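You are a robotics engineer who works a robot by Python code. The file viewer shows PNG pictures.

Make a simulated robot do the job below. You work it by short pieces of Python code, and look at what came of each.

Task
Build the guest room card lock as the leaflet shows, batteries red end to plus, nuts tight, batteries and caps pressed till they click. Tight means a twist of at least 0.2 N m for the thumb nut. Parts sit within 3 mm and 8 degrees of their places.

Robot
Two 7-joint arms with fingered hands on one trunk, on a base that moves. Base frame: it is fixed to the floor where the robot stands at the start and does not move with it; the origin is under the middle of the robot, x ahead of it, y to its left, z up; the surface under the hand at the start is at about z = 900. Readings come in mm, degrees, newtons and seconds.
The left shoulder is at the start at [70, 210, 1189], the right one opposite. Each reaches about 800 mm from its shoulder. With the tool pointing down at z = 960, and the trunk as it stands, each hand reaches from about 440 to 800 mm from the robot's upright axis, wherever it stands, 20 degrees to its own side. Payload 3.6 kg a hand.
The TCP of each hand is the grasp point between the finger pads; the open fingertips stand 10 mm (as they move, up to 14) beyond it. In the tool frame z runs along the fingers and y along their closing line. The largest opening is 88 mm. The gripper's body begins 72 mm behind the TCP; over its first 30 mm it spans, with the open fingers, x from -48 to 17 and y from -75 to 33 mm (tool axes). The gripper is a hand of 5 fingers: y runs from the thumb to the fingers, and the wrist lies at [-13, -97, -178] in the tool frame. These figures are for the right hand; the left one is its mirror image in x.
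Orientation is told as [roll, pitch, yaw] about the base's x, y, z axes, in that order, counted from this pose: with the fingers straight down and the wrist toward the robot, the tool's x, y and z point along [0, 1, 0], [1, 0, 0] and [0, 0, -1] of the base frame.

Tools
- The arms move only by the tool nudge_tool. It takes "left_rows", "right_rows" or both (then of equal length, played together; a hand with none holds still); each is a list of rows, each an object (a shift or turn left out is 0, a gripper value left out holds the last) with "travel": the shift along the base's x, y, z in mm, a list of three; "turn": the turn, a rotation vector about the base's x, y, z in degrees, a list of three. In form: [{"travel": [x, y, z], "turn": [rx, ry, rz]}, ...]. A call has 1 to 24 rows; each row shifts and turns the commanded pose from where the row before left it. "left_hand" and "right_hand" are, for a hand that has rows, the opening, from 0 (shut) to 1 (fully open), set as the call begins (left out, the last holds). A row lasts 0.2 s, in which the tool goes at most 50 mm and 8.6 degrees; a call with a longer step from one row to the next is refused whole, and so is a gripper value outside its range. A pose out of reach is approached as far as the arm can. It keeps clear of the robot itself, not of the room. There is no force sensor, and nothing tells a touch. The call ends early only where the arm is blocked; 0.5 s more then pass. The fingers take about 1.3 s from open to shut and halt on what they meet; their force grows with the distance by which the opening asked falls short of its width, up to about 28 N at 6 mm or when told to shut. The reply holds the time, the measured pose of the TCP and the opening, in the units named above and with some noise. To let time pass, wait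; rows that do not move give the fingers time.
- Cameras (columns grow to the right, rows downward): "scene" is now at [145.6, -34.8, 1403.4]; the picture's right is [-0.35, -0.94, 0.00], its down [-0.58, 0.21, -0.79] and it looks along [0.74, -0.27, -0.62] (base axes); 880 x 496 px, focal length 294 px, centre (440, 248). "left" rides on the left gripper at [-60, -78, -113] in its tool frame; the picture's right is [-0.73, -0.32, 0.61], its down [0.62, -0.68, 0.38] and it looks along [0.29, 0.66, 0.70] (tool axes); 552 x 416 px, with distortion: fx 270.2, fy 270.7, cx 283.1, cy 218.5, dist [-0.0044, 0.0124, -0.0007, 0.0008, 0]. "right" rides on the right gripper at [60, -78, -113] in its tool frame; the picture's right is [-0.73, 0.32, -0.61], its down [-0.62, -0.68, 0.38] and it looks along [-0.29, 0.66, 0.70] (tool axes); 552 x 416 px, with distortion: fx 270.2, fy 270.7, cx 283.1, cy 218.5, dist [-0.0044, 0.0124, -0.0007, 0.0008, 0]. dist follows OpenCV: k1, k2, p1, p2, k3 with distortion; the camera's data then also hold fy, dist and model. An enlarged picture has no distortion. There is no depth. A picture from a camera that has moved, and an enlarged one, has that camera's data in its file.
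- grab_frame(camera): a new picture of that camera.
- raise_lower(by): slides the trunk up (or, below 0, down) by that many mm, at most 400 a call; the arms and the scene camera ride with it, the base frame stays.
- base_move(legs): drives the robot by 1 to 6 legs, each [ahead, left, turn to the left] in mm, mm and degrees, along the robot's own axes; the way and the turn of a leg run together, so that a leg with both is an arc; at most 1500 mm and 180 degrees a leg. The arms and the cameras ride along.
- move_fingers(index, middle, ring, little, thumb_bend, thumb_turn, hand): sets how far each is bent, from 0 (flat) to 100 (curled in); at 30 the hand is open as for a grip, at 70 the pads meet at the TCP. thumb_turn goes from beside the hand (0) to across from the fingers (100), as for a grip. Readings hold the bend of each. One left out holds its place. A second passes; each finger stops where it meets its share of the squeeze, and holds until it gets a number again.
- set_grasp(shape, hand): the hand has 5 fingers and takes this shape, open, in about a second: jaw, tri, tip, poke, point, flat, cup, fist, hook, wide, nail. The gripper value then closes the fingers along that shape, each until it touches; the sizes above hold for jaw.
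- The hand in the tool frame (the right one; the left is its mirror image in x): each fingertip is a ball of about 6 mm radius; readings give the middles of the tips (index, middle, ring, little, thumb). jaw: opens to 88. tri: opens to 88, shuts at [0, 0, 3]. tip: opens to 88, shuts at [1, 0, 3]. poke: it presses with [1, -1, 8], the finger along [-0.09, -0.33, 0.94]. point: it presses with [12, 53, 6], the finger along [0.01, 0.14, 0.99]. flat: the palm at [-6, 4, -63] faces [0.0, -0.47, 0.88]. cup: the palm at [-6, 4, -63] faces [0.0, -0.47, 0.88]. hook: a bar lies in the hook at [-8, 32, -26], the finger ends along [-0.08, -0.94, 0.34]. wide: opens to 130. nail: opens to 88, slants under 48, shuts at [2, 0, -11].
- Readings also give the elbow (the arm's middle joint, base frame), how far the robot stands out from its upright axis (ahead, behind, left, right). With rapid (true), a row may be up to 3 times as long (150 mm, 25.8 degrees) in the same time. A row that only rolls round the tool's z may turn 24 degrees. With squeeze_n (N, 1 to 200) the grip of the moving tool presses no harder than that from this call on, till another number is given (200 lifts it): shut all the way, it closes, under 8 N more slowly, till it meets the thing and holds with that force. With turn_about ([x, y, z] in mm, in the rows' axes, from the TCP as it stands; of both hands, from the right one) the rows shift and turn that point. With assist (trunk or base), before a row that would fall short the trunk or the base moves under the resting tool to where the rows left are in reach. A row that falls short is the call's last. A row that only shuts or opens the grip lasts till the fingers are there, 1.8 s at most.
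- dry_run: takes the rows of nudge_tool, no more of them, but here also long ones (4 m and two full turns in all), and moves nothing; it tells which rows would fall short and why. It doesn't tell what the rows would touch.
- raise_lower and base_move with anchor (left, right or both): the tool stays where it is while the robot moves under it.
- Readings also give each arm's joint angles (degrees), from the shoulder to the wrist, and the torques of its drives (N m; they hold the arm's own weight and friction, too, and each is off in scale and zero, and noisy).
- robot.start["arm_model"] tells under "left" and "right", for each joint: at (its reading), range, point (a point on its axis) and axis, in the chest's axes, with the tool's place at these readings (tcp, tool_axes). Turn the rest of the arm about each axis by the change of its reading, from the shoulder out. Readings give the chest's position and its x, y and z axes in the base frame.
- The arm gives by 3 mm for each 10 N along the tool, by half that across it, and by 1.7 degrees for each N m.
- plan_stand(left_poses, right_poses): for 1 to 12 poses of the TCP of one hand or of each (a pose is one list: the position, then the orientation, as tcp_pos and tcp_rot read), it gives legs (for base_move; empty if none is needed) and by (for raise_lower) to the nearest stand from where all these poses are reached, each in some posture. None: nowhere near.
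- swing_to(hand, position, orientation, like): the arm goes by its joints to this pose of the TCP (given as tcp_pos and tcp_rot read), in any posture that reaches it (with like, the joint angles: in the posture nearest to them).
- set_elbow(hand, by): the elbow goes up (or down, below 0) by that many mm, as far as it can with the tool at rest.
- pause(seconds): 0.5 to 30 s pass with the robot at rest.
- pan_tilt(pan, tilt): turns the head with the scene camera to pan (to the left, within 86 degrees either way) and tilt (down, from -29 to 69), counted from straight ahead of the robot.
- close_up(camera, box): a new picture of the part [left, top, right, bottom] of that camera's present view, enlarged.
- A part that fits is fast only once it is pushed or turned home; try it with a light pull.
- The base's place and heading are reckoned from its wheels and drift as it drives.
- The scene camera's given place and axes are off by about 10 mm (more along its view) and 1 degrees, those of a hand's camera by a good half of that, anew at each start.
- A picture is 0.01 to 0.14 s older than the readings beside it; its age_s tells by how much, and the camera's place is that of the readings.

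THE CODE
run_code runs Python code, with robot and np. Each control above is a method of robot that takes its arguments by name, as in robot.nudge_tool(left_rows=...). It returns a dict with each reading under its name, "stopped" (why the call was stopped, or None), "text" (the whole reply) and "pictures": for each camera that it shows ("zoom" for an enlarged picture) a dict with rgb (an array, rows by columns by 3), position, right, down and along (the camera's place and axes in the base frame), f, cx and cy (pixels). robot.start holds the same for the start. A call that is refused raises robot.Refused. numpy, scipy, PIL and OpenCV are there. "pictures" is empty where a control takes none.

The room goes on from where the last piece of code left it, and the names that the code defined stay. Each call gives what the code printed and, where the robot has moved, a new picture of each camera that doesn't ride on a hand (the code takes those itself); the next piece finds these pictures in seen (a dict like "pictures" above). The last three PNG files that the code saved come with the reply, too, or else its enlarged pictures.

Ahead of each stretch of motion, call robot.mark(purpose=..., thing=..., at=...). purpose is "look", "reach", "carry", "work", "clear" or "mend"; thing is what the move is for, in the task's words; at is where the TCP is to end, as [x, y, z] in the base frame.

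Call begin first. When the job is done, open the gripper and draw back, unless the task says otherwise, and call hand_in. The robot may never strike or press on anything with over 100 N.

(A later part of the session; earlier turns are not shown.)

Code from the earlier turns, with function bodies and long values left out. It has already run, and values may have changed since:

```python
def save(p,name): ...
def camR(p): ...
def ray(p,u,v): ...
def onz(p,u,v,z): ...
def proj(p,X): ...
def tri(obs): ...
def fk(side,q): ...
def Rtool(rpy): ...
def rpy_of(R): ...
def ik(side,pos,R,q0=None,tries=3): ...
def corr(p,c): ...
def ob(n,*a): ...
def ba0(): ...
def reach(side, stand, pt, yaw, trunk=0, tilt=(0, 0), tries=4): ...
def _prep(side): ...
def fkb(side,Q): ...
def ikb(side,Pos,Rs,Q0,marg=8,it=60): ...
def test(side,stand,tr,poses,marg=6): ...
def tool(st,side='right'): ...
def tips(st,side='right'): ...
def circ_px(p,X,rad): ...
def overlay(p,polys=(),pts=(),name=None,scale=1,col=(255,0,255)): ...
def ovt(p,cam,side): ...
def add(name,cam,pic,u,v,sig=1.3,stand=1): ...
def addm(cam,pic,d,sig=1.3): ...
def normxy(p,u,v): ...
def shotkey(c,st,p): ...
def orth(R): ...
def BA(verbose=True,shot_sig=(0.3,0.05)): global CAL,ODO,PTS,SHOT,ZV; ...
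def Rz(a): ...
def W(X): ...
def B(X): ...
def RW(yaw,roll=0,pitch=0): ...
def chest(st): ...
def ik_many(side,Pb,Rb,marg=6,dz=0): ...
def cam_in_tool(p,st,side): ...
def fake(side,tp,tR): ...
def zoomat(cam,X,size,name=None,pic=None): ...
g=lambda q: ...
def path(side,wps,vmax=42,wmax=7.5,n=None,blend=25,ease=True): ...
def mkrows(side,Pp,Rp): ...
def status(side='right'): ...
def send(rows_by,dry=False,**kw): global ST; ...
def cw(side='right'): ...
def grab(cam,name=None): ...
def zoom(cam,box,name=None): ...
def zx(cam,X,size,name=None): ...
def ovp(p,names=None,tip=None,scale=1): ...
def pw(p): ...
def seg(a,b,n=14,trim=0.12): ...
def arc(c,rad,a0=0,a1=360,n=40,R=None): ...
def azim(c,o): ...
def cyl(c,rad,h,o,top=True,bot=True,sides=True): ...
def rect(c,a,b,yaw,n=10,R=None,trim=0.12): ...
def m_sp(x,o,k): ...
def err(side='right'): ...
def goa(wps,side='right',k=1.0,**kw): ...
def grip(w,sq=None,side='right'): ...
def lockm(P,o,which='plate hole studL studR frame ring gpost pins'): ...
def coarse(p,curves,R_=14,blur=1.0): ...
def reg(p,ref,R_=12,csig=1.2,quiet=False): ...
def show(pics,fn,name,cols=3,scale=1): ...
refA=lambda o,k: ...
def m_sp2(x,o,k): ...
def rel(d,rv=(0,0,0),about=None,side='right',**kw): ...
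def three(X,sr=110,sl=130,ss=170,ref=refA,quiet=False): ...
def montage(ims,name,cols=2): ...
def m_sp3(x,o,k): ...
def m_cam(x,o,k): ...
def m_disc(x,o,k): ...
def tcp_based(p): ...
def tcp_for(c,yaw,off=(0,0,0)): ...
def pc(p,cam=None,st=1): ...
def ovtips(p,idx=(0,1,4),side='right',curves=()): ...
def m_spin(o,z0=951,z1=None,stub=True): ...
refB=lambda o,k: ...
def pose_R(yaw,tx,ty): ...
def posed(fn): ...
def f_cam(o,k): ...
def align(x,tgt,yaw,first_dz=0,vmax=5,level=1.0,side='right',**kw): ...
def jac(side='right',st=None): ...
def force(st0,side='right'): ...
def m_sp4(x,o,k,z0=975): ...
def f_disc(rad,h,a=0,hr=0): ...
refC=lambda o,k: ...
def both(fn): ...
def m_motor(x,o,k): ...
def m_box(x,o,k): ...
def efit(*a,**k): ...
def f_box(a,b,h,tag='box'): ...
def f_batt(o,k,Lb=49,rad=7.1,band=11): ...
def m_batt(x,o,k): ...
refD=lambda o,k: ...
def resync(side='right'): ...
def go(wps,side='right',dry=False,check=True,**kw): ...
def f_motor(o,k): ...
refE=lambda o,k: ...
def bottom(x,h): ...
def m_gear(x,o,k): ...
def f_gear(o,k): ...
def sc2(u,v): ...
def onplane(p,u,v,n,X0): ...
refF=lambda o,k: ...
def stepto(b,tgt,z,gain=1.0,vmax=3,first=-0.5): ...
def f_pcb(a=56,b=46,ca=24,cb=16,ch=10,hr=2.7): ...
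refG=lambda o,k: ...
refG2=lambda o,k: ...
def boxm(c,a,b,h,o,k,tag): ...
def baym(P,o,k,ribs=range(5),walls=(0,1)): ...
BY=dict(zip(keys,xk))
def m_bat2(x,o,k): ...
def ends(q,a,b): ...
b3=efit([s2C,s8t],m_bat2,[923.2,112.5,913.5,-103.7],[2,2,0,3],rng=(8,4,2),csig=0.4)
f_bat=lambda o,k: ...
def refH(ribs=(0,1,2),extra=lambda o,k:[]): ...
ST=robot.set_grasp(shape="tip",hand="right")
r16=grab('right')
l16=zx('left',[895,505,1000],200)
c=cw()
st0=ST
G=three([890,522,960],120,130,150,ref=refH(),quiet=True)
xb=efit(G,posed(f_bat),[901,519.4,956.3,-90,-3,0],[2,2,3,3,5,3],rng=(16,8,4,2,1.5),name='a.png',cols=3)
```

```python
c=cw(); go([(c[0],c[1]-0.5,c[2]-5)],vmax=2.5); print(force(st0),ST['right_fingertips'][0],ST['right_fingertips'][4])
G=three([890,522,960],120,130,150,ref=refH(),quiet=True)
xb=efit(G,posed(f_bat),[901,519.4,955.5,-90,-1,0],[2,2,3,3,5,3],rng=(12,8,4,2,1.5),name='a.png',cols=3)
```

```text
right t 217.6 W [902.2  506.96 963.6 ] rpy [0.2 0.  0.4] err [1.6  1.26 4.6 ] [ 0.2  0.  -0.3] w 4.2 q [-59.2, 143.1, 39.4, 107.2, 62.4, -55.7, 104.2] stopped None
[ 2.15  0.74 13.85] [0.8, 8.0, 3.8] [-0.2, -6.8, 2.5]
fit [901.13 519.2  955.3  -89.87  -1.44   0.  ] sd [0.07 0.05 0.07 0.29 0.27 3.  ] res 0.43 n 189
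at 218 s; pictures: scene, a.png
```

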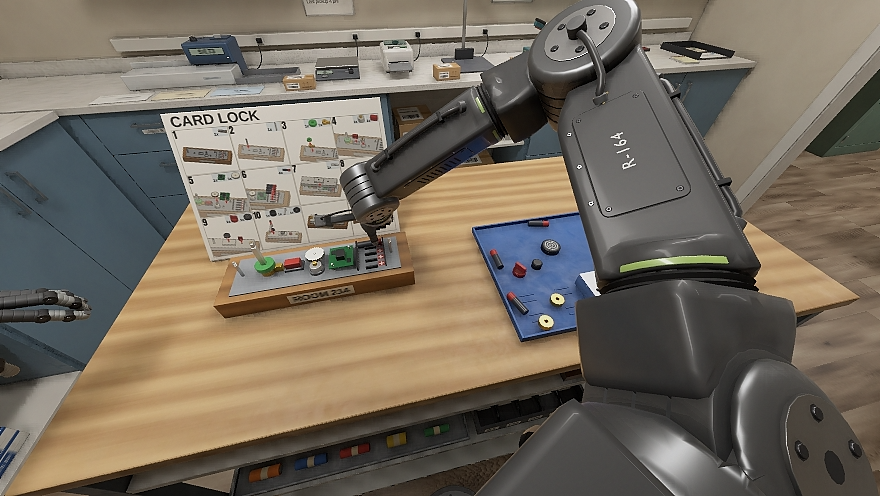

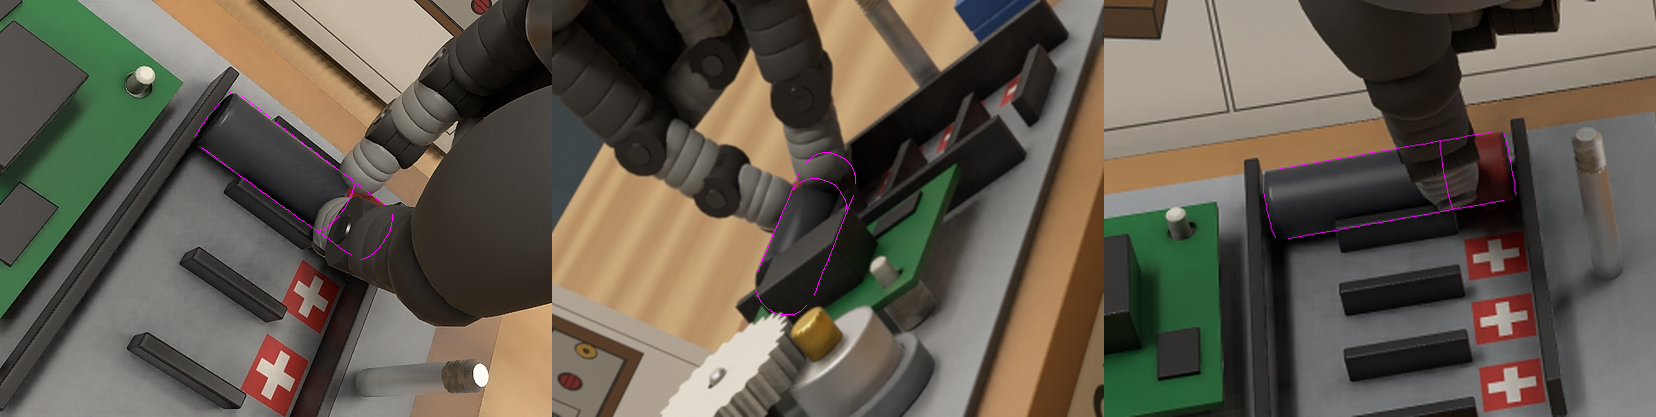

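```python
c=cw(); go([(c[0]-0.3,c[1],c[2]-3)],vmax=2.5); print(force(st0))
robot.mark(purpose="clear",thing="the first battery",at=B([901,507,1000]).tolist())
go([(c[0],c[1],1000)],vmax=14)
G=three([890,522,958],120,130,150,ref=refH(),quiet=True)
xb=efit(G,posed(f_bat),[901,519.4,955.3,-90,-1,0],[2,2,3,3,5,3],rng=(12,8,4,2,1.5),name='a.png',cols=3)
```

```text
right t 218.4 W [902.3  506.99 963.2 ] rpy [0.3 0.  0.4] err [2.   1.29 7.2 ] [ 0.3  0.  -0.3] w 5.8 q [-59.4, 143.1, 39.4, 107.0, 62.3, -55.5, 104.2] stopped None
[-0.82 -0.67 21.66]
right t 220.1 W [ 902.11  505.57 1002.3 ] rpy [0.1 0.2 0.3] err [ 1.51 -0.13  2.3 ] [ 0.1  0.2 -0.4] w 4.6 q [-53.9, 142.1, 40.3, 107.9, 68.5, -57.4, 98.9] stopped None
fit [900.85 520.22 955.51 -90.14  -1.8   -0.  ] sd [0.05 0.04 0.05 0.2  0.18 3.  ] res 0.32 n 220
at 220 s; pictures: scene, a.png
```

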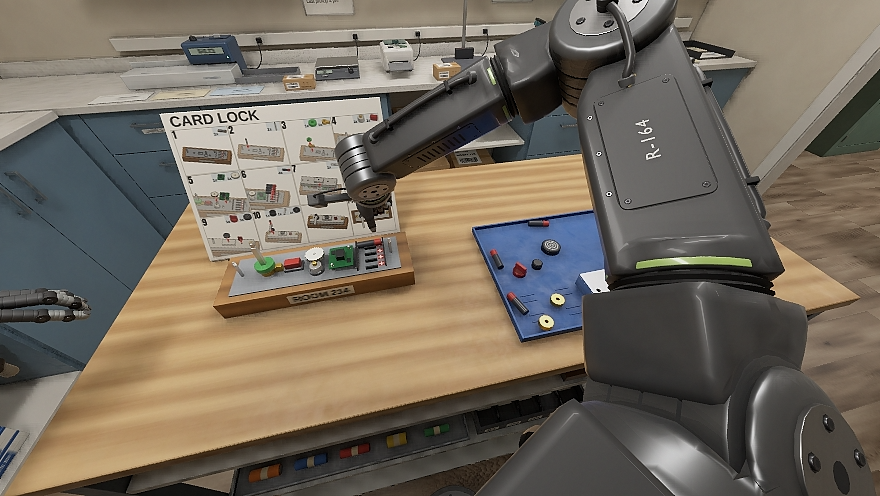

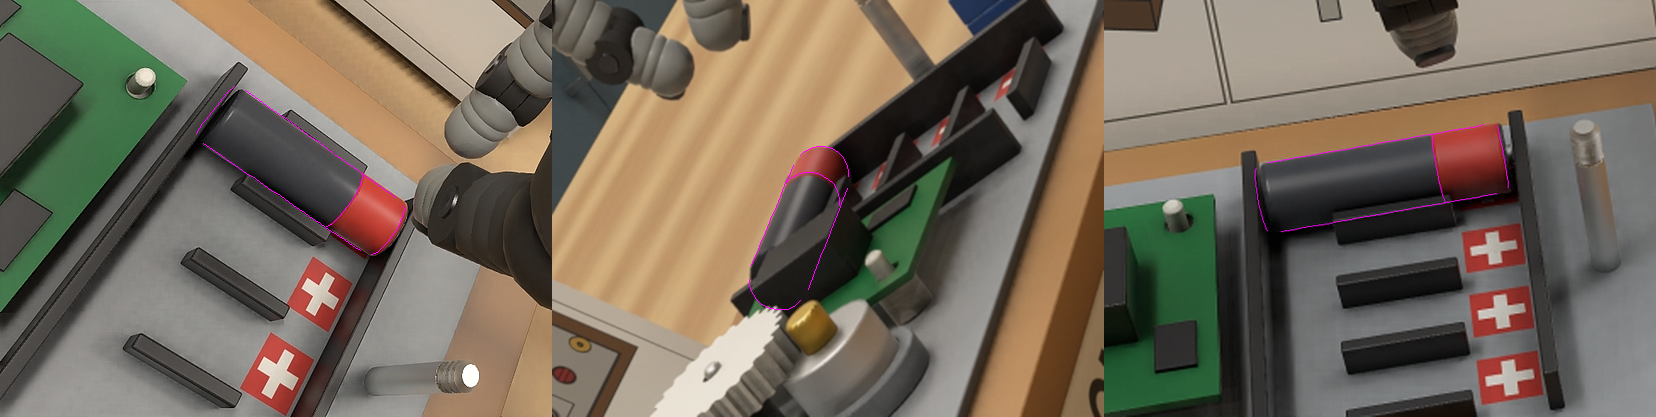

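```python
G2=[]
for c_,s_,g_ in (('right',75,G[0]),('left',75,G[1]),('scene',90,G[2])):
    p_=dict(pw(zx(c_,[901,519,957],s_))); p_['position']=g_['position']; G2.append(p_)
def f_bsil(o,k): return f_batt(o,k,49,7.2,13)[:3]
show(G2,lambda o,k:posed(f_bat)([901.05,519.8,955.3,-90,0,0],o,k)+baym(BY,o,k,ribs=(3,4)),'a.png')
xx=efit(G2,lambda x,o,k:posed(lambda o,k:f_batt(o,k,49,x[6],13)[:3])(x[:6],o,k),[901,519.8,955.3,-90,0,0,7.2],[1,1,1,2,3,0,.2],rng=(6,4,2,1.5))
```

```text
fit [900.85 520.64 955.49 -88.69  -0.48   0.     7.21] sd [0.04 0.04 0.04 0.17 0.17 0.   0.02] res 0.25 n 151
at 220 s; pictures: a.png
```

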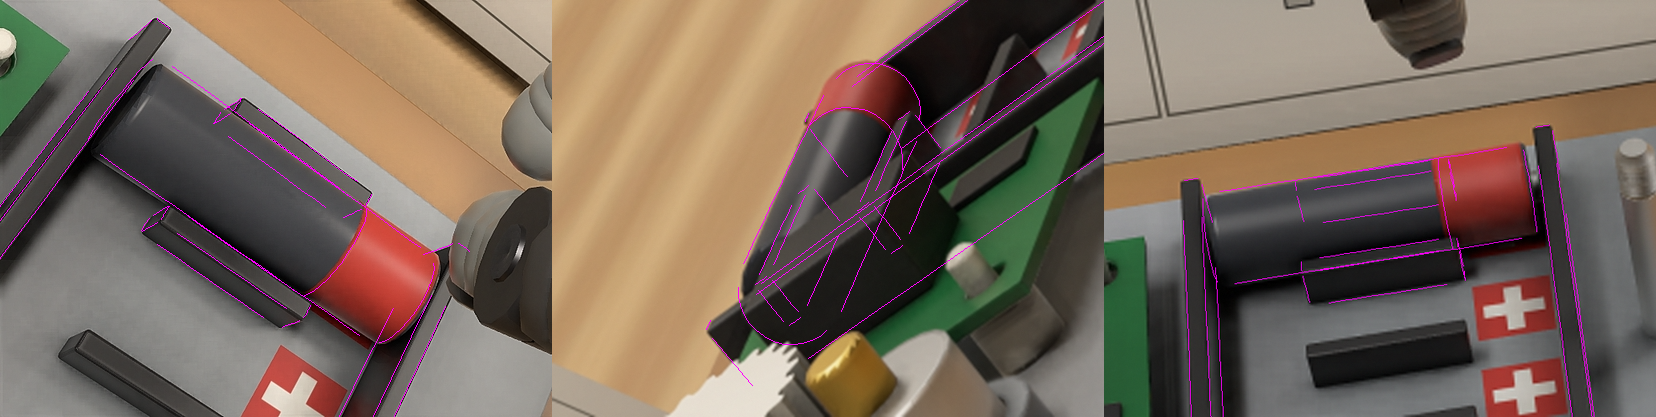

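```python
robot.mark(purpose="reach",thing="the second battery",at=B([916,114,917]).tolist())
wp=[(900,440,1008,0),(912,200,985,-11),(917,114,948,-14.2)]
go(wp,vmax=45)
ST=robot.set_grasp(shape="tri",hand="right")
r15=zx('right',[926,112,913],100); s15=zx('scene',[926,112,918],130)
def m_bw(x,o,k): return m_bat2(x[:4],o,k)+[seg([x[4]+0.013*60,172,x[5]],[x[4]-0.013*60,52,x[5]],30,0),seg([x[4]+x[6]+0.013*60,172,x[5]],[x[4]+x[6]-0.013*60,52,x[5]],30,0)]
xx=efit([r15,s15],m_bw,list(b3)+[938.5,918,3],[2,2,0,3,2,1,.5],rng=(12,8,4,2),name='a.png',csig=0.4)
```

```text
right t 222.9 W [917.88 115.98 948.4 ] rpy [  0.4   0.4 -14.4] err [0.89 1.98 0.4 ] [ 0.49  0.29 -0.2 ] w 4.6 q [-26.8, 68.4, 34.5, 100.4, 50.1, -69.2, 38.8] stopped None
fit [ 923.41  113.65  913.5  -104.02  940.63  915.78    3.75] sd [0.44 0.41 0.   0.15 0.46 0.17 0.05] res 0.25 n 244 [[0.1, 0.1, 0.4], [-0.1, -0.1, -0.8]]
at 224 s; pictures: scene, a.png
```

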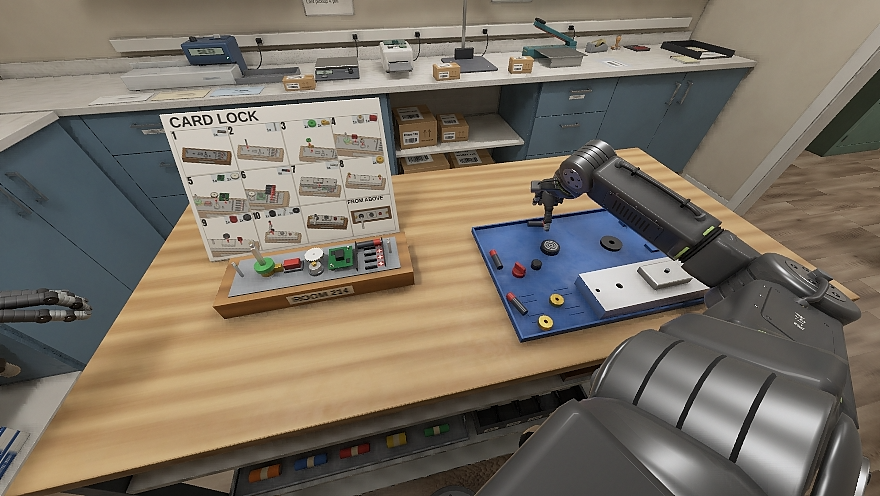

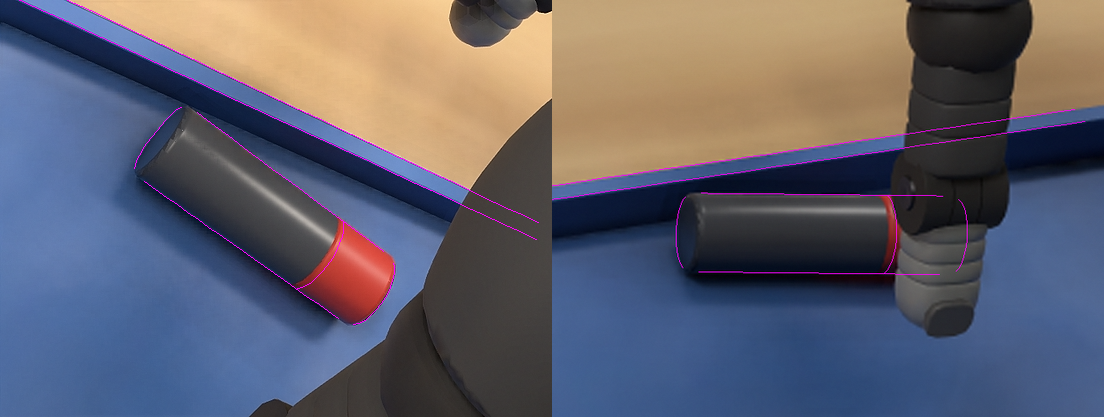

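```python
def roll_in(bc,yaw,s1=8.5,push=12,along=-2,e=(0.7,1.3),half=17,hand=0.25):
    Rt=Rtool([0,0,yaw]); xh,yh=Rt[:,0],Rt[:,1]; b=np.array([bc[0]-e[0],bc[1]-e[1],0])+along*xh
    P=lambda s,z:tuple((b+yh*s)[:2])+(z,yaw)
    z1=913.5+np.sqrt(13.5**2-s1**2)+2.0
    go([P(s1-half,z1+8),P(s1-half,z1)],hand=hand,vmax=4,quiet=True); print(ST['right_fingertips'][0],ST['right_fingertips'][4])
    go([P(10.5-push-half,923.5),P(-push-1,921),P(-push-0.3,915.6)],vmax=2.5)
st0=ST
roll_in(xx[:2],-14.1); print(force(st0))
r15=zx('right',[915,114,913],100); s15=zx('scene',[915,114,918],130)
b3=efit([r15],m_bat2,[911.8,116.5,913.5,-104],[3,3,0,4],rng=(24,16,8,4,2)); print(W(tips(ST)[[0,1,4]]))
montage([ovtips(r15,curves=m_bat2(b3,pw(r15)['position'],0)),ovtips(s15)],'a.png')
```

```text
[6.8, 16.9, 3.3] [-0.3, -17.5, 2.1]
right t 228.7 W [911.61 113.94 917.8 ] rpy [  0.4   0.3 -14.4] err [1.31 0.54 2.2 ] [ 0.46  0.19 -0.3 ] w 22.0 q [-28.5, 66.1, 32.2, 100.3, 47.4, -65.3, 39.8] stopped None
[-1.52 -0.08  2.22]
fit [ 912.12  115.81  913.5  -102.53] sd [0.05 0.05 0.   0.21] res 0.3 n 59 
[[929.65 116.35 914.46]
 [925.41 103.81 915.37]
 [894.57 118.02 915.79]]
at 229 s; pictures: scene, a.png
```

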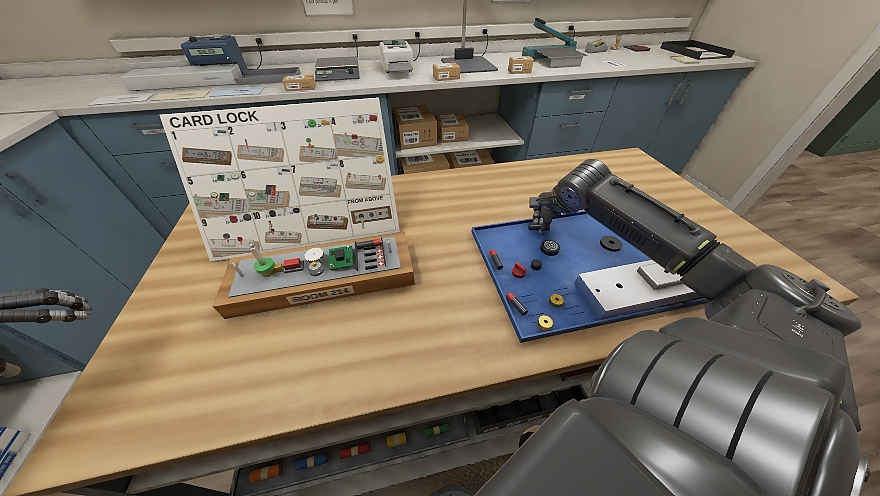

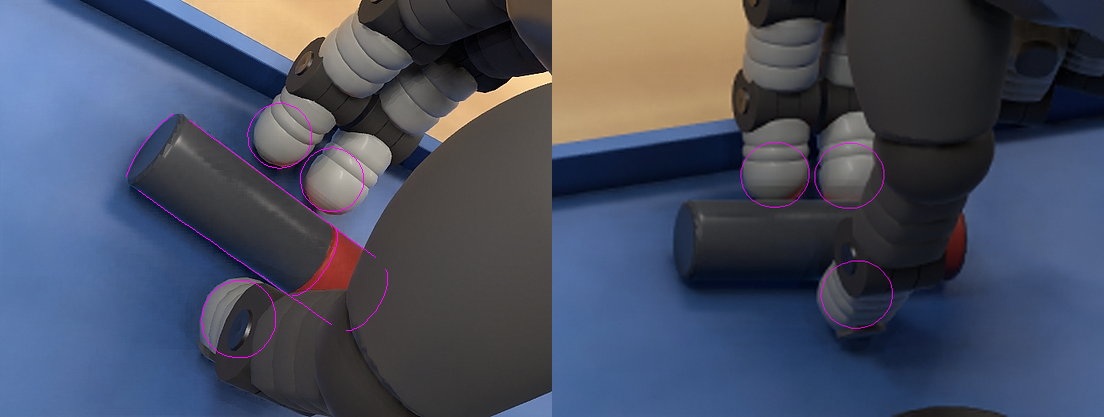

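```python
c=cw(); go([(c[0]+0.4,c[1]+1.4,c[2])],hand=0,sq=10,hold=4); print(ST['right_fingertips'])
robot.mark(purpose="carry",thing="the second battery",at=B([882.7,519,967]).tolist())
c=cw(); go([(c[0],c[1],c[2]+12)],vmax=6,quiet=True); print(ST['right_gripper_width'])
RP=RW(0.3,0,-12); u_=882.75
wp=[(c[0],c[1]+5,955,-14),(905,260,1005,RW(-7,0,-4)),(u_,480,1015,RP),(u_-1,518,998,RP),(u_-1,518,975,RP)]
go(wp,vmax=42)
SEAT=[901.0]
def refB_(ribs):
    return refH(ribs,lambda o,k:[c_ for u0 in SEAT for c_ in posed(lambda o,k:f_batt(o,k,49,7.2,13)[:3])([u0,520.2,955.4,-90,0,0],o,k)])
G=three([885,522,964],130,140,160,ref=refB_((0,1)))
tpw=W(tool(ST)[0])
xb=efit(G,posed(f_bat),[tpw[0],tpw[1]-.3,tpw[2]-2.8,-90,0,0],[2,2,2,3,3,3],rng=(12,6,3,2,1.5),name='a.png',cols=3)
```

```text
right t 230.4 W [911.49 114.33 918.4 ] rpy [  0.4   0.3 -14.4] err [ 0.79 -0.48  2.8 ] [ 0.46  0.19 -0.3 ] w 10.7 q [-28.3, 66.3, 31.9, 100.3, 47.4, -65.3, 40.0] stopped None
[[7.2, 10.6, 3.6], [-7.7, 10.6, 3.6], [-21.3, -6.4, -53.1], [-29.9, -7.2, -56.9], [-1.1, -12.4, 1.0]]
10.6
right t 236.1 W [881.66 519.99 977.6 ] rpy [  0.1 -11.7  -0.1] err [-0.09  1.99  2.6 ] [ 0.1   0.3  -0.38] w 10.6 q [-60.2, 144.3, 41.4, 117.2, 46.3, -68.0, 120.1] stopped None
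right reg shift [-0.84 -1.13  0.61] vs cam reading [-0.84 -1.13  0.61]
left reg shift [ 0.13  0.42 -1.14] vs cam reading [ 0.13  0.42 -1.14]
scene reg shift [-0.91 -1.07  0.55] vs cam reading [-0.91 -1.07  0.55]
fit [881.17 520.48 974.21 -87.39   0.16   0.  ] sd [0.07 0.07 0.06 0.2  0.23 3.  ] res 0.27 n 146
at 236 s; pictures: scene, a.png
```

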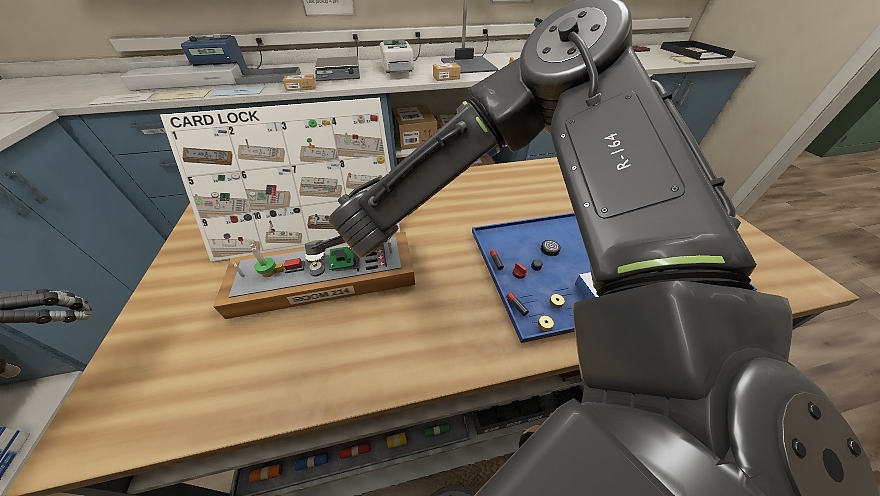

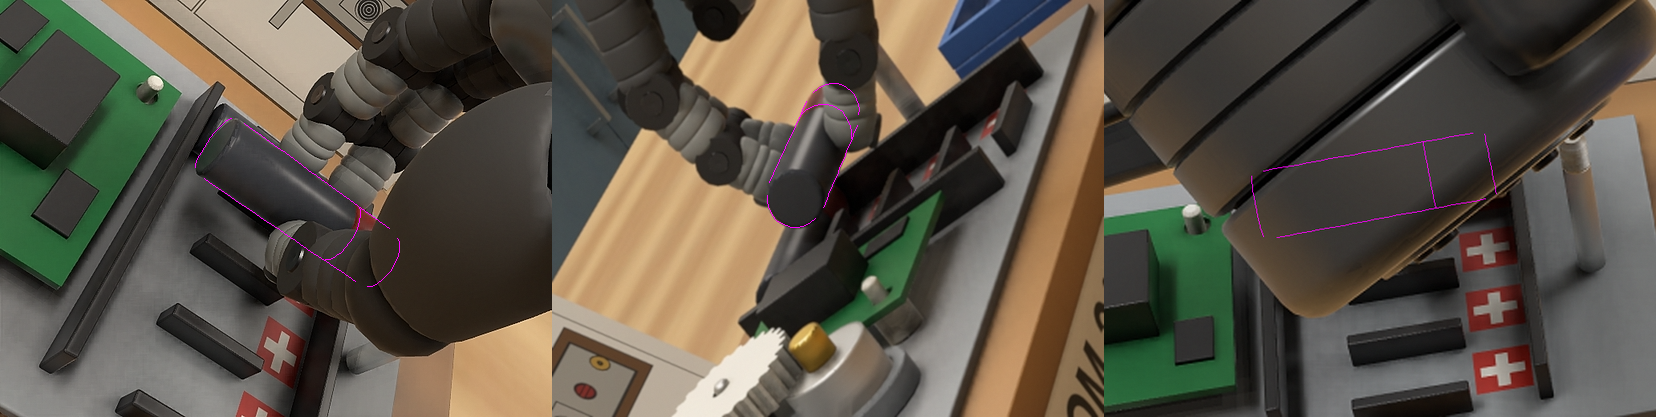

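```python
xb=efit(G[:2],posed(f_bat),xb,[2,2,2,3,3,3],rng=(6,3,2,1.5))
def two(X,sr=110,sl=120,ref=refA,quiet=True): return [reg(zx(c_,X,s_),ref,quiet=quiet) for c_,s_ in (('right',sr),('left',sl))]
st0=ST
xb[5]=0
xe=align(xb,[882.75,519.7,967.3],-90,first_dz=-20,vmax=3,level=0); print(force(st0))
G=two([885,525,962],ref=refB_((0,1)))
xb=efit(G,posed(f_bat),xe,[2,2,2,3,3,3],rng=(8,4,2,1.5),name='a.png',cols=3)
```

```text
fit [881.14 520.53 974.22 -87.35   0.1    0.  ] sd [0.08 0.08 0.06 0.2  0.23 3.  ] res 0.23 n 128 
right t 237.3 W [883.1  518.03 969.4 ] rpy [  0.3 -11.8  -2.6] err [-0.24  0.88  1.32] [ 0.3   0.18 -0.19] w 10.0 q [-61.6, 145.2, 41.5, 116.0, 46.7, -69.3, 122.0] stopped None
[-0.87 -0.74  1.36]
fit [883.22 519.45 966.5  -89.89   1.28  -0.  ] sd [0.08 0.07 0.07 0.25 0.23 3.  ] res 0.32 n 122
at 237 s; pictures: scene, a.png
```

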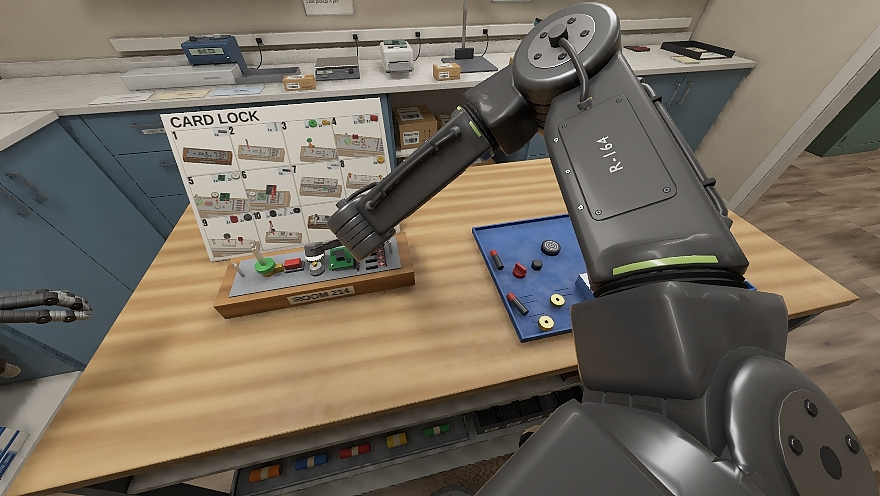

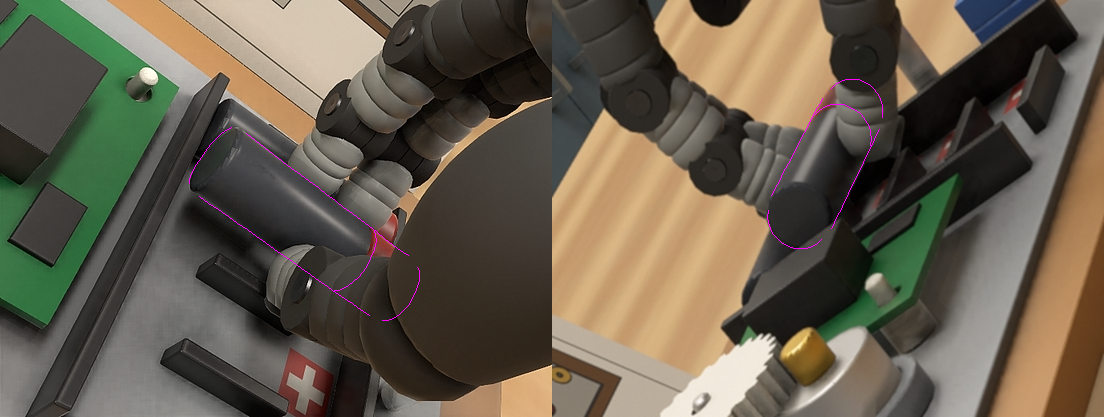

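```python
st0=ST; c=cw()
go([(c[0]-0.5,c[1]+0.15,c[2]-2.6)],vmax=2); print(force(st0))
c=cw(); go([tuple(c)],hand=0.22); print(force(st0))
G=two([885,525,960],ref=refB_((0,1)))
xb=efit(G,posed(f_bat),[882.75,519.5,961.7,-90,0,0],[2,2,2,3,3,3],rng=(12,8,4,2,1.5),name='a.png',cols=3)
```

```text
right t 238.0 W [882.6  517.98 968.1 ] rpy [  0.3 -11.8  -2.6] err [-0.24  0.68  2.62] [ 0.3   0.18 -0.19] w 10.0 q [-61.9, 145.3, 41.4, 115.8, 46.5, -69.3, 122.3] stopped None
[ 0.23  0.38 -0.24]
right t 239.2 W [882.03 518.12 968.3 ] rpy [  0.3 -11.8  -2.6] err [-0.81  0.82  2.82] [ 0.3   0.18 -0.19] w 17.5 q [-61.9, 145.3, 41.4, 115.9, 46.4, -69.3, 122.3] stopped None
[-0.19  0.23  0.27]
fit [882.81 519.23 962.62 -89.73   1.25  -0.  ] sd [0.08 0.07 0.07 0.22 0.2  3.  ] res 0.26 n 122
at 239 s; pictures: scene, a.png
```

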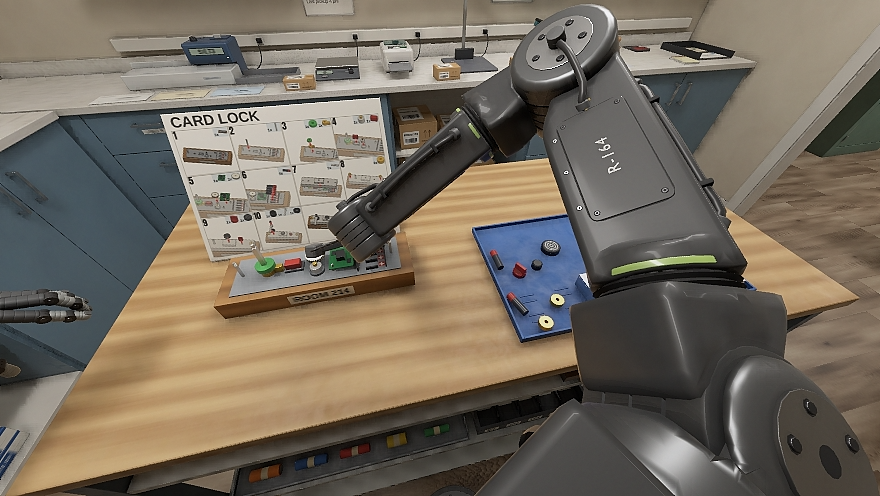

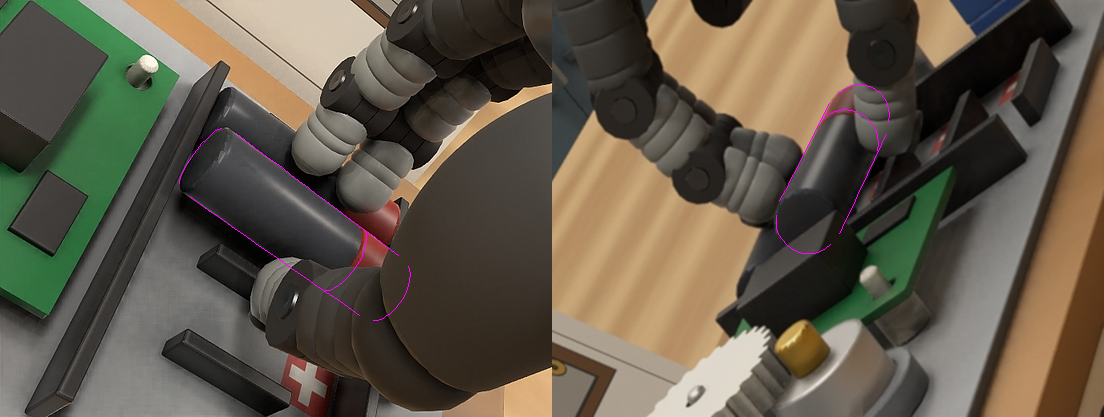

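```python
def press_batt(u_,v_,zc=958.5,yaw=0):
    robot.mark(purpose="work",thing="the battery",at=B([u_,519,968]).tolist())
    c=cw(); go([(c[0],c[1],c[2]+8),(u_,v_,981,yaw)],vmax=6,wmax=5,quiet=True)
    go([(u_,v_,981)],hand=0.03,quiet=True); st0=ST; print(ST['right_fingertips'])
    go([(u_,v_,zc)],vmax=3.5); print('F',force(st0),ST['right_fingertips'])
    return st0
st0=press_batt(882.5,519.0)
G=two([885,525,960],ref=refB_((0,1)))
xb=efit(G,posed(f_bat),[882.75,519.7,955.8,-90,0,0],[2,2,2,3,4,3],rng=(14,8,4,2,1.5),name='a.png',cols=3)
```

```text
[[6.9, 5.8, 3.0], [-7.1, 5.6, 3.2], [-21.8, -5.6, -47.1], [-31.4, -7.7, -52.2], [-0.2, -4.9, 2.6]]
right t 244.7 W [881.72 519.8  967.2 ] rpy [ 0.1 -0.1 -0.3] err [-0.78  0.8   8.7 ] [ 0.1 -0.1 -0.3] w 2.1 q [-60.9, 143.7, 42.9, 109.5, 61.4, -60.1, 107.2] stopped None
F [ 3.69 -0.89 19.46] [[6.4, 7.0, 4.2], [-7.4, 8.2, 2.8], [-21.4, -6.2, -46.0], [-30.4, -6.8, -51.3], [0.5, -10.2, 2.8]]
fit [882.46 518.24 956.06 -90.6   -0.13  -0.  ] sd [0.07 0.09 0.08 0.22 0.26 3.  ] res 0.35 n 102
at 245 s; pictures: scene, a.png
```

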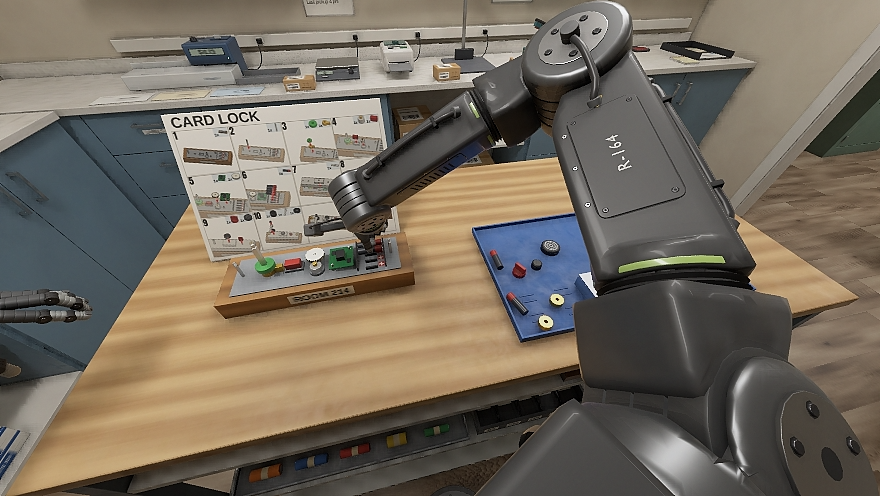

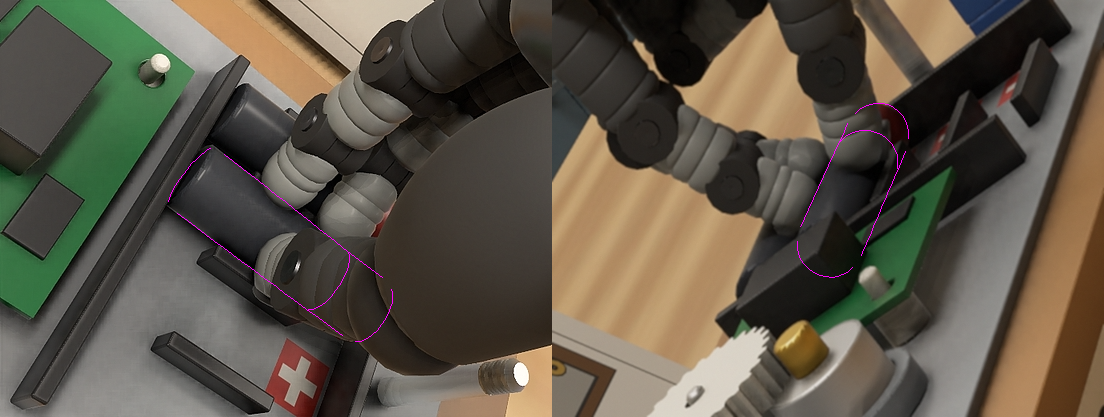

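```python
c=cw(); go([(c[0],c[1],c[2]-2)],vmax=2); print(force(st0))
robot.mark(purpose="clear",thing="the second battery",at=B([883,519,1003]).tolist())
go([(c[0],c[1],1003)],vmax=14)
G=three([885,522,958],110,110,130,ref=refB_((0,1)),quiet=True)
f_bs=lambda o,k:f_batt(o,k,49,7.2,13)[:3]
xb=efit(G,posed(f_bs),[882.75,519.7,955.5,-90,0,0],[2,2,2,3,4,0],rng=(8,4,2,1.5),name='a.png',cols=3)
```

```text
right t 245.7 W [882.1 519.6 966.8] rpy [-0.1 -0.4 -0.2] err [-0.4  0.6 10.3] [-0.1 -0.4 -0.2] w 2.4 q [-61.0, 143.7, 42.8, 109.4, 61.2, -60.0, 107.2] stopped None
[ 4.24 -2.64 22.99]
right t 247.2 W [ 882.03  518.12 1006.4 ] rpy [ 0.2  0.3 -0.1] err [-0.47 -0.88  3.4 ] [ 0.2  0.3 -0.1] w 4.6 q [-55.4, 142.4, 44.0, 110.6, 67.6, -61.7, 102.2] stopped None
fit [882.43 520.71 955.83 -90.97  -0.21   0.  ] sd [0.06 0.05 0.06 0.24 0.25 0.  ] res 0.25 n 146
at 247 s; pictures: scene, a.png
```

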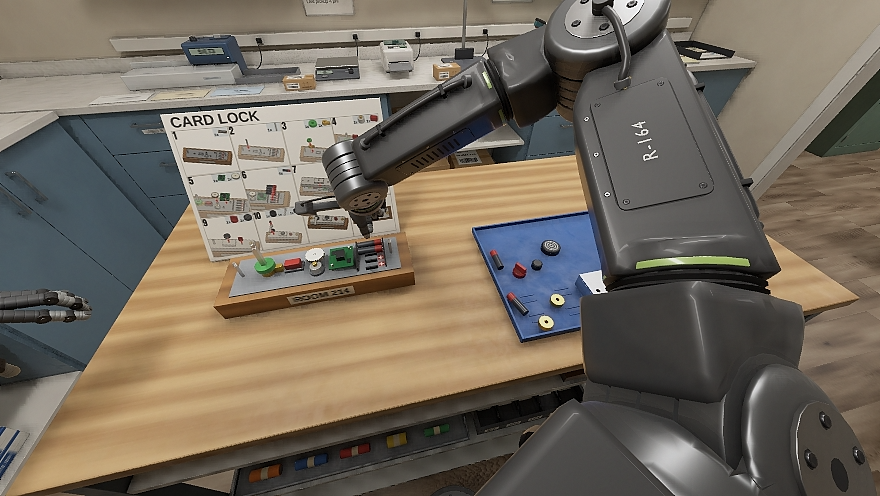

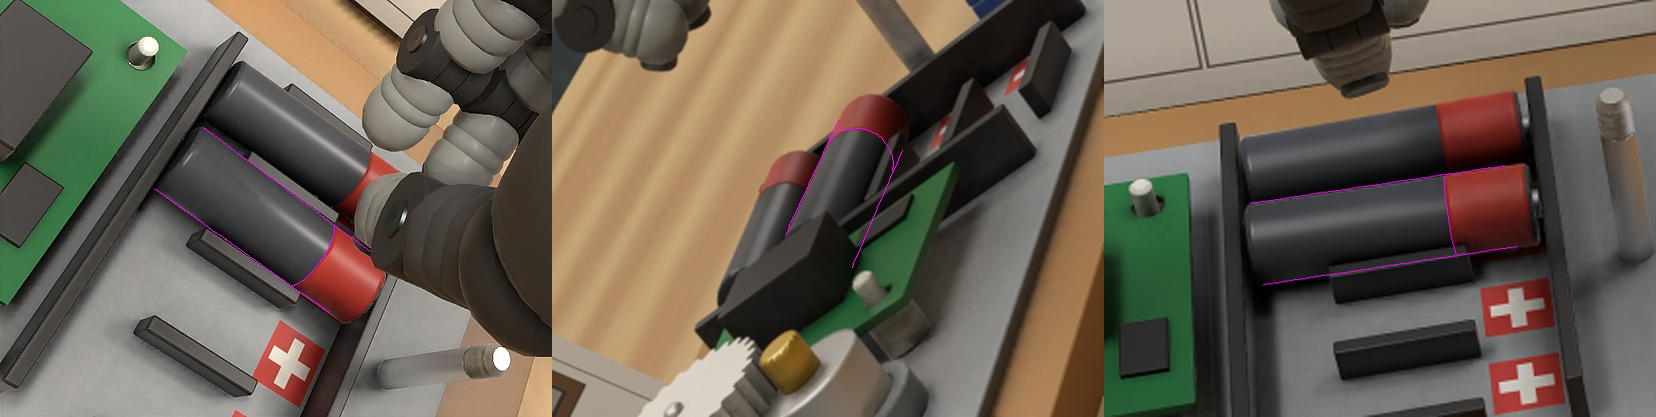

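```python
SEAT.append(882.5)
cands=[[(875,450,1008,12),(845,290,985,75),(833,247,950,90),(833,247,916,90)],
       [(890,420,1008,0),(880,250,990,15),(833,247,950,90),(833,247,916,90)],
       [(890,420,1008,0),(900,150,990,0),(860,200,970,60),(833,247,950,90),(833,247,916,90)]]
for wp in cands: go(wp,dry=True,vmax=45)
```

```text
15 rows: every row is in reach
19 rows: every row is in reach
23 rows: every row is in reach
at 247 s; pictures: scene
```

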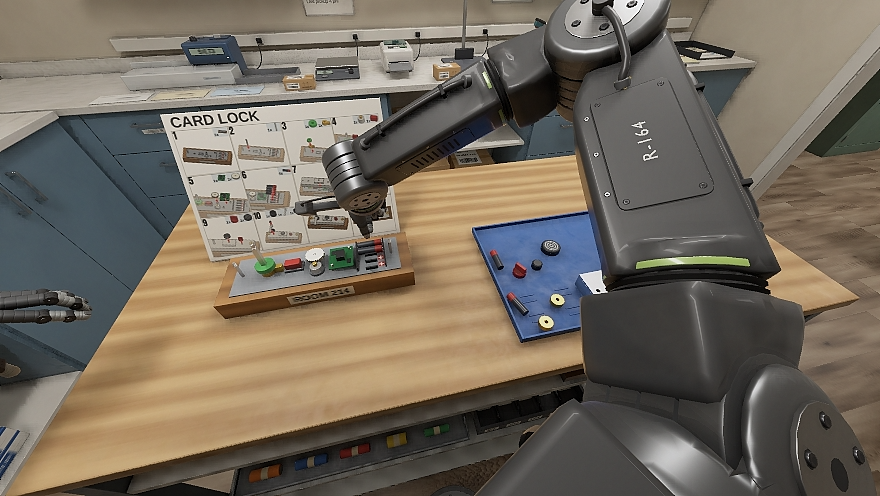

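```python
robot.mark(purpose="reach",thing="the third battery",at=B([833,247,917]).tolist())
go([(875,450,1008,12),(845,290,985,75),(833,246.5,945,90)],vmax=45,hand=0.25)
r15=zx('right',[833,258,913],100); s15=zx('scene',[833,255,918],130)
def m_bw2(x,o,k): return m_bat2(x[:4],o,k)+[seg([x[0]-50,x[4]+.65,918],[x[0]+50,x[4]-.65,918],30,0),seg([x[0]-50,x[4]+x[5]+.65,918],[x[0]+50,x[4]+x[5]-.65,918],30,0)]
xx=efit([r15,s15],m_bw2,[833.2,255.3,913.5,0,274.4,3.75],[2,2,0,3,2,.3],rng=(12,8,4,2),name='a.png',csig=0.4)
```

```text
right t 251.0 W [835.16 246.42 947.2 ] rpy [ 0.4  0.2 89.4] err [ 2.16 -0.08  2.2 ] [-0.2  0.4 -0.6] w 23.6 q [-31.6, 82.5, 26.8, 96.5, 117.5, -70.4, -69.4] stopped None
fit [834.37 259.77 913.5   -0.81 278.54   3.66] sd [0.43 0.45 0.   0.17 0.45 0.05] res 0.37 n 221 [[-0.0, 0.1, 7.2], [6.3, -0.2, -6.9]]
at 251 s; pictures: scene, a.png
```

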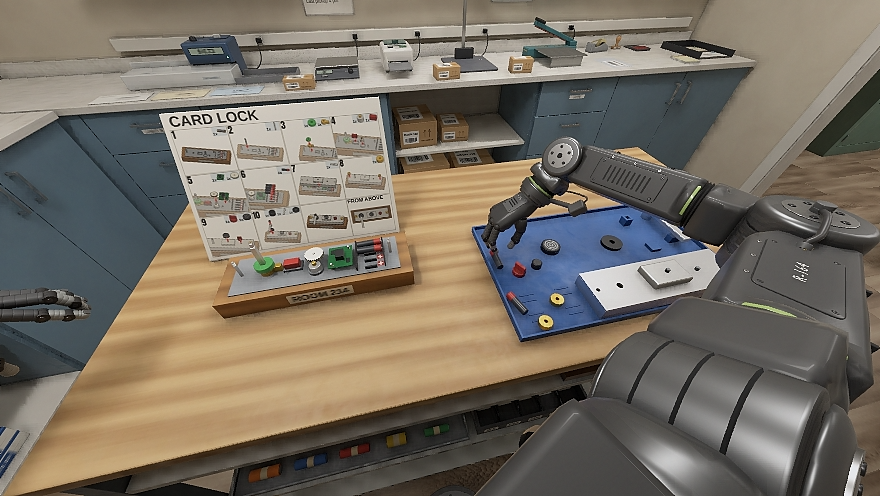

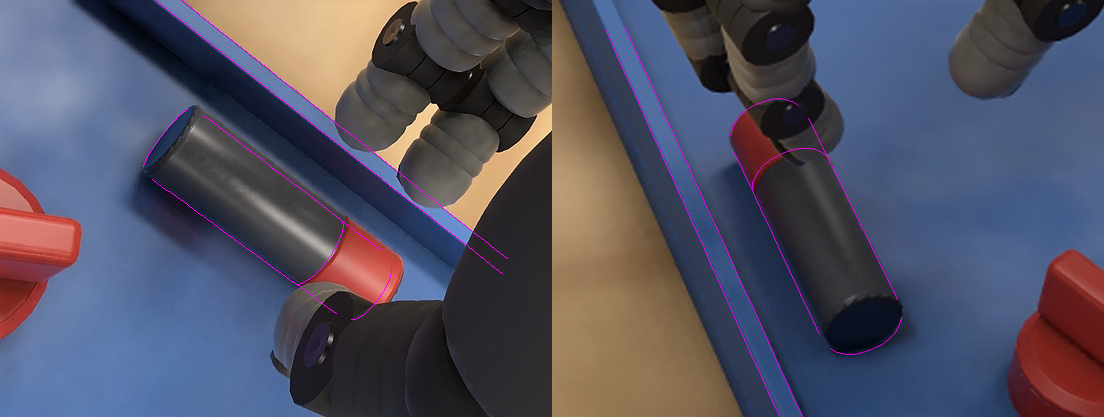

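```python
xx=efit([r15],m_bw2,[835,255.3,913.5,0,274.4,3.75],[2,2,0,3,2,0],rng=(12,8,4,2),name='a.png')
x2=efit([s15],m_bw2,[833.2,255.3,913.5,0,274.4,3.75],[2,2,0,3,2,0],rng=(12,8,4,2))
```

```text
fit [832.95 256.6  913.5    0.09 273.47   3.75] sd [0.05 0.05 0.   0.18 0.04 0.  ] res 0.23 n 110 
fit [833.57 256.55 913.5   -0.15 275.76   3.75] sd [0.08 0.04 0.   0.18 0.03 0.  ] res 0.38 n 121
at 251 s; pictures: a.png
```

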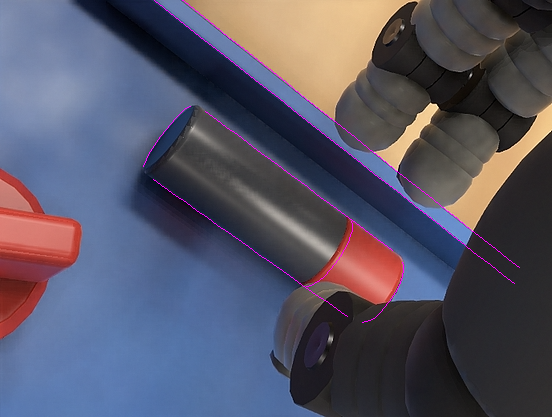

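```python
st0=ST
def roll_in(bc,yaw,s1=8.5,push=12,along=-2,e=(0.7,1.3),half=17,hand=0.25,zend=915.4):
    Rt=Rtool([0,0,yaw]); xh,yh=Rt[:,0],Rt[:,1]; b=np.array([bc[0]-e[0],bc[1]-e[1],0])+along*xh
    P=lambda s,z:tuple((b+yh*s)[:2])+(z,yaw)
    z1=913.5+np.sqrt(13.5**2-s1**2)+1.8
    go([P(s1-half,z1+6),P(s1-half,z1),P(10.8-push-half,923.2),P(-push-1,920.5),P(-push-0.3,zend)],hand=hand,vmax=3)
roll_in((833.0,256.4),90.3,s1=9.8,push=6.5,along=0.3,e=(1.7,0)); print(force(st0))
r15=zx('right',[833,250,913],100); s15=zx('scene',[833,250,918],130)
b2=efit([r15],m_bat2,[833,250,913.5,0],[3,3,0,4],rng=(20,14,8,4,2)); print(W(tips(ST)[[0,1,4]]))
montage([ovtips(r15,curves=m_bat2(b2,pw(r15)['position'],0)),ovtips(s15)],'a.png')
```

```text
right t 254.5 W [832.21 250.22 918.7 ] rpy [-0.2  0.1 89.9] err [1.18 0.62 3.3 ] [-0.1 -0.2 -0.4] w 23.4 q [-31.6, 83.4, 20.8, 96.6, 118.6, -64.8, -72.8] stopped None
[-0.63 -1.17  6.98]
fit [834.48 247.2  913.5    0.09] sd [0.05 0.08 0.   0.31] res 0.35 n 49 
[[825.55 267.33 915.95]
 [840.35 264.   916.1 ]
 [831.79 232.62 916.33]]
at 255 s; pictures: scene, a.png
```

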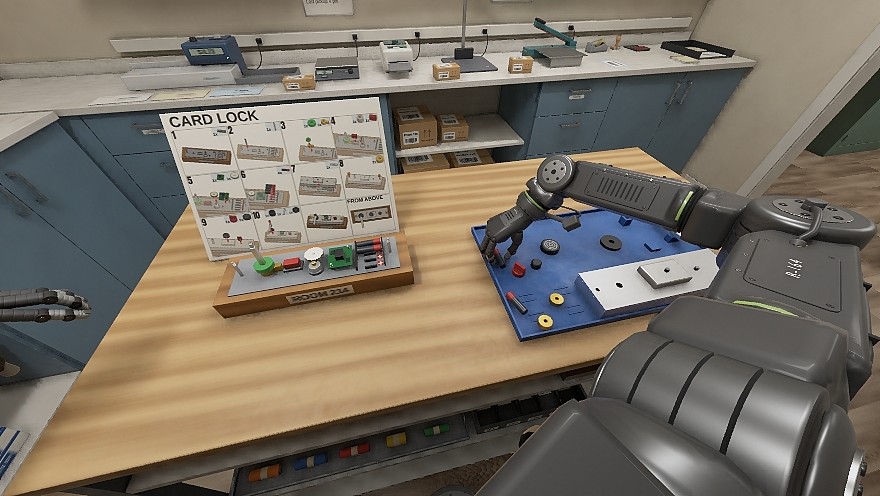

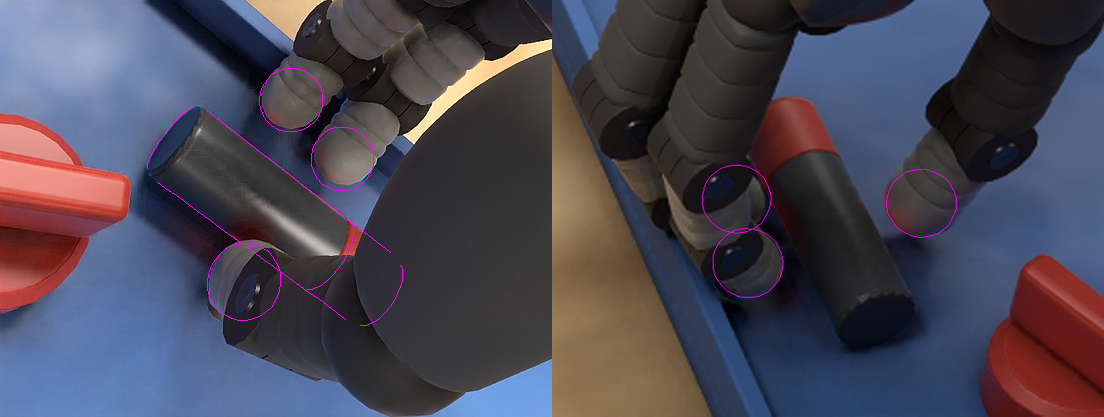

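```python
c=cw(); go([(c[0]+1.2,c[1]-2.5,c[2])],quiet=True); print(force(st0))
go([tuple(cw())],hand=0,sq=10); print(ST['right_fingertips'])
robot.mark(purpose="carry",thing="the third battery",at=B([864.4,519,967]).tolist())
c=cw(); go([(c[0],c[1],c[2]+12)],vmax=6,quiet=True); print(ST['right_gripper_width'])
r15=zx('right',[833,248,926],100); tpw=W(tool(ST)[0])
xb=efit([r15],posed(f_bat),[tpw[0]+.5,tpw[1],tpw[2]-3,0,0,0],[2,2,0,3,0,2],rng=(12,8,4,2),name='a.png'); print(tpw)
```

```text
[-3.03 -2.55  7.27]
right t 257.3 W [834.41 248.18 917.  ] rpy [ 0.1  0.3 89.9] err [2.18 1.08 1.6 ] [-0.3  0.1 -0.4] w 11.5 q [-31.5, 83.9, 20.1, 95.9, 119.2, -64.6, -73.5] stopped None
[[7.5, 9.8, 3.3], [-6.1, 8.7, 2.9], [-21.4, -6.0, -48.1], [-30.6, -6.0, -53.3], [-0.4, -13.2, 1.2]]
10.4
fit [833.34 246.9  927.1   -2.87   0.    -0.53] sd [0.06 0.06 0.   0.8  0.   1.35] res 0.4 n 53 
[833.6  248.77 930.1 ]
at 258 s; pictures: scene, a.png
```

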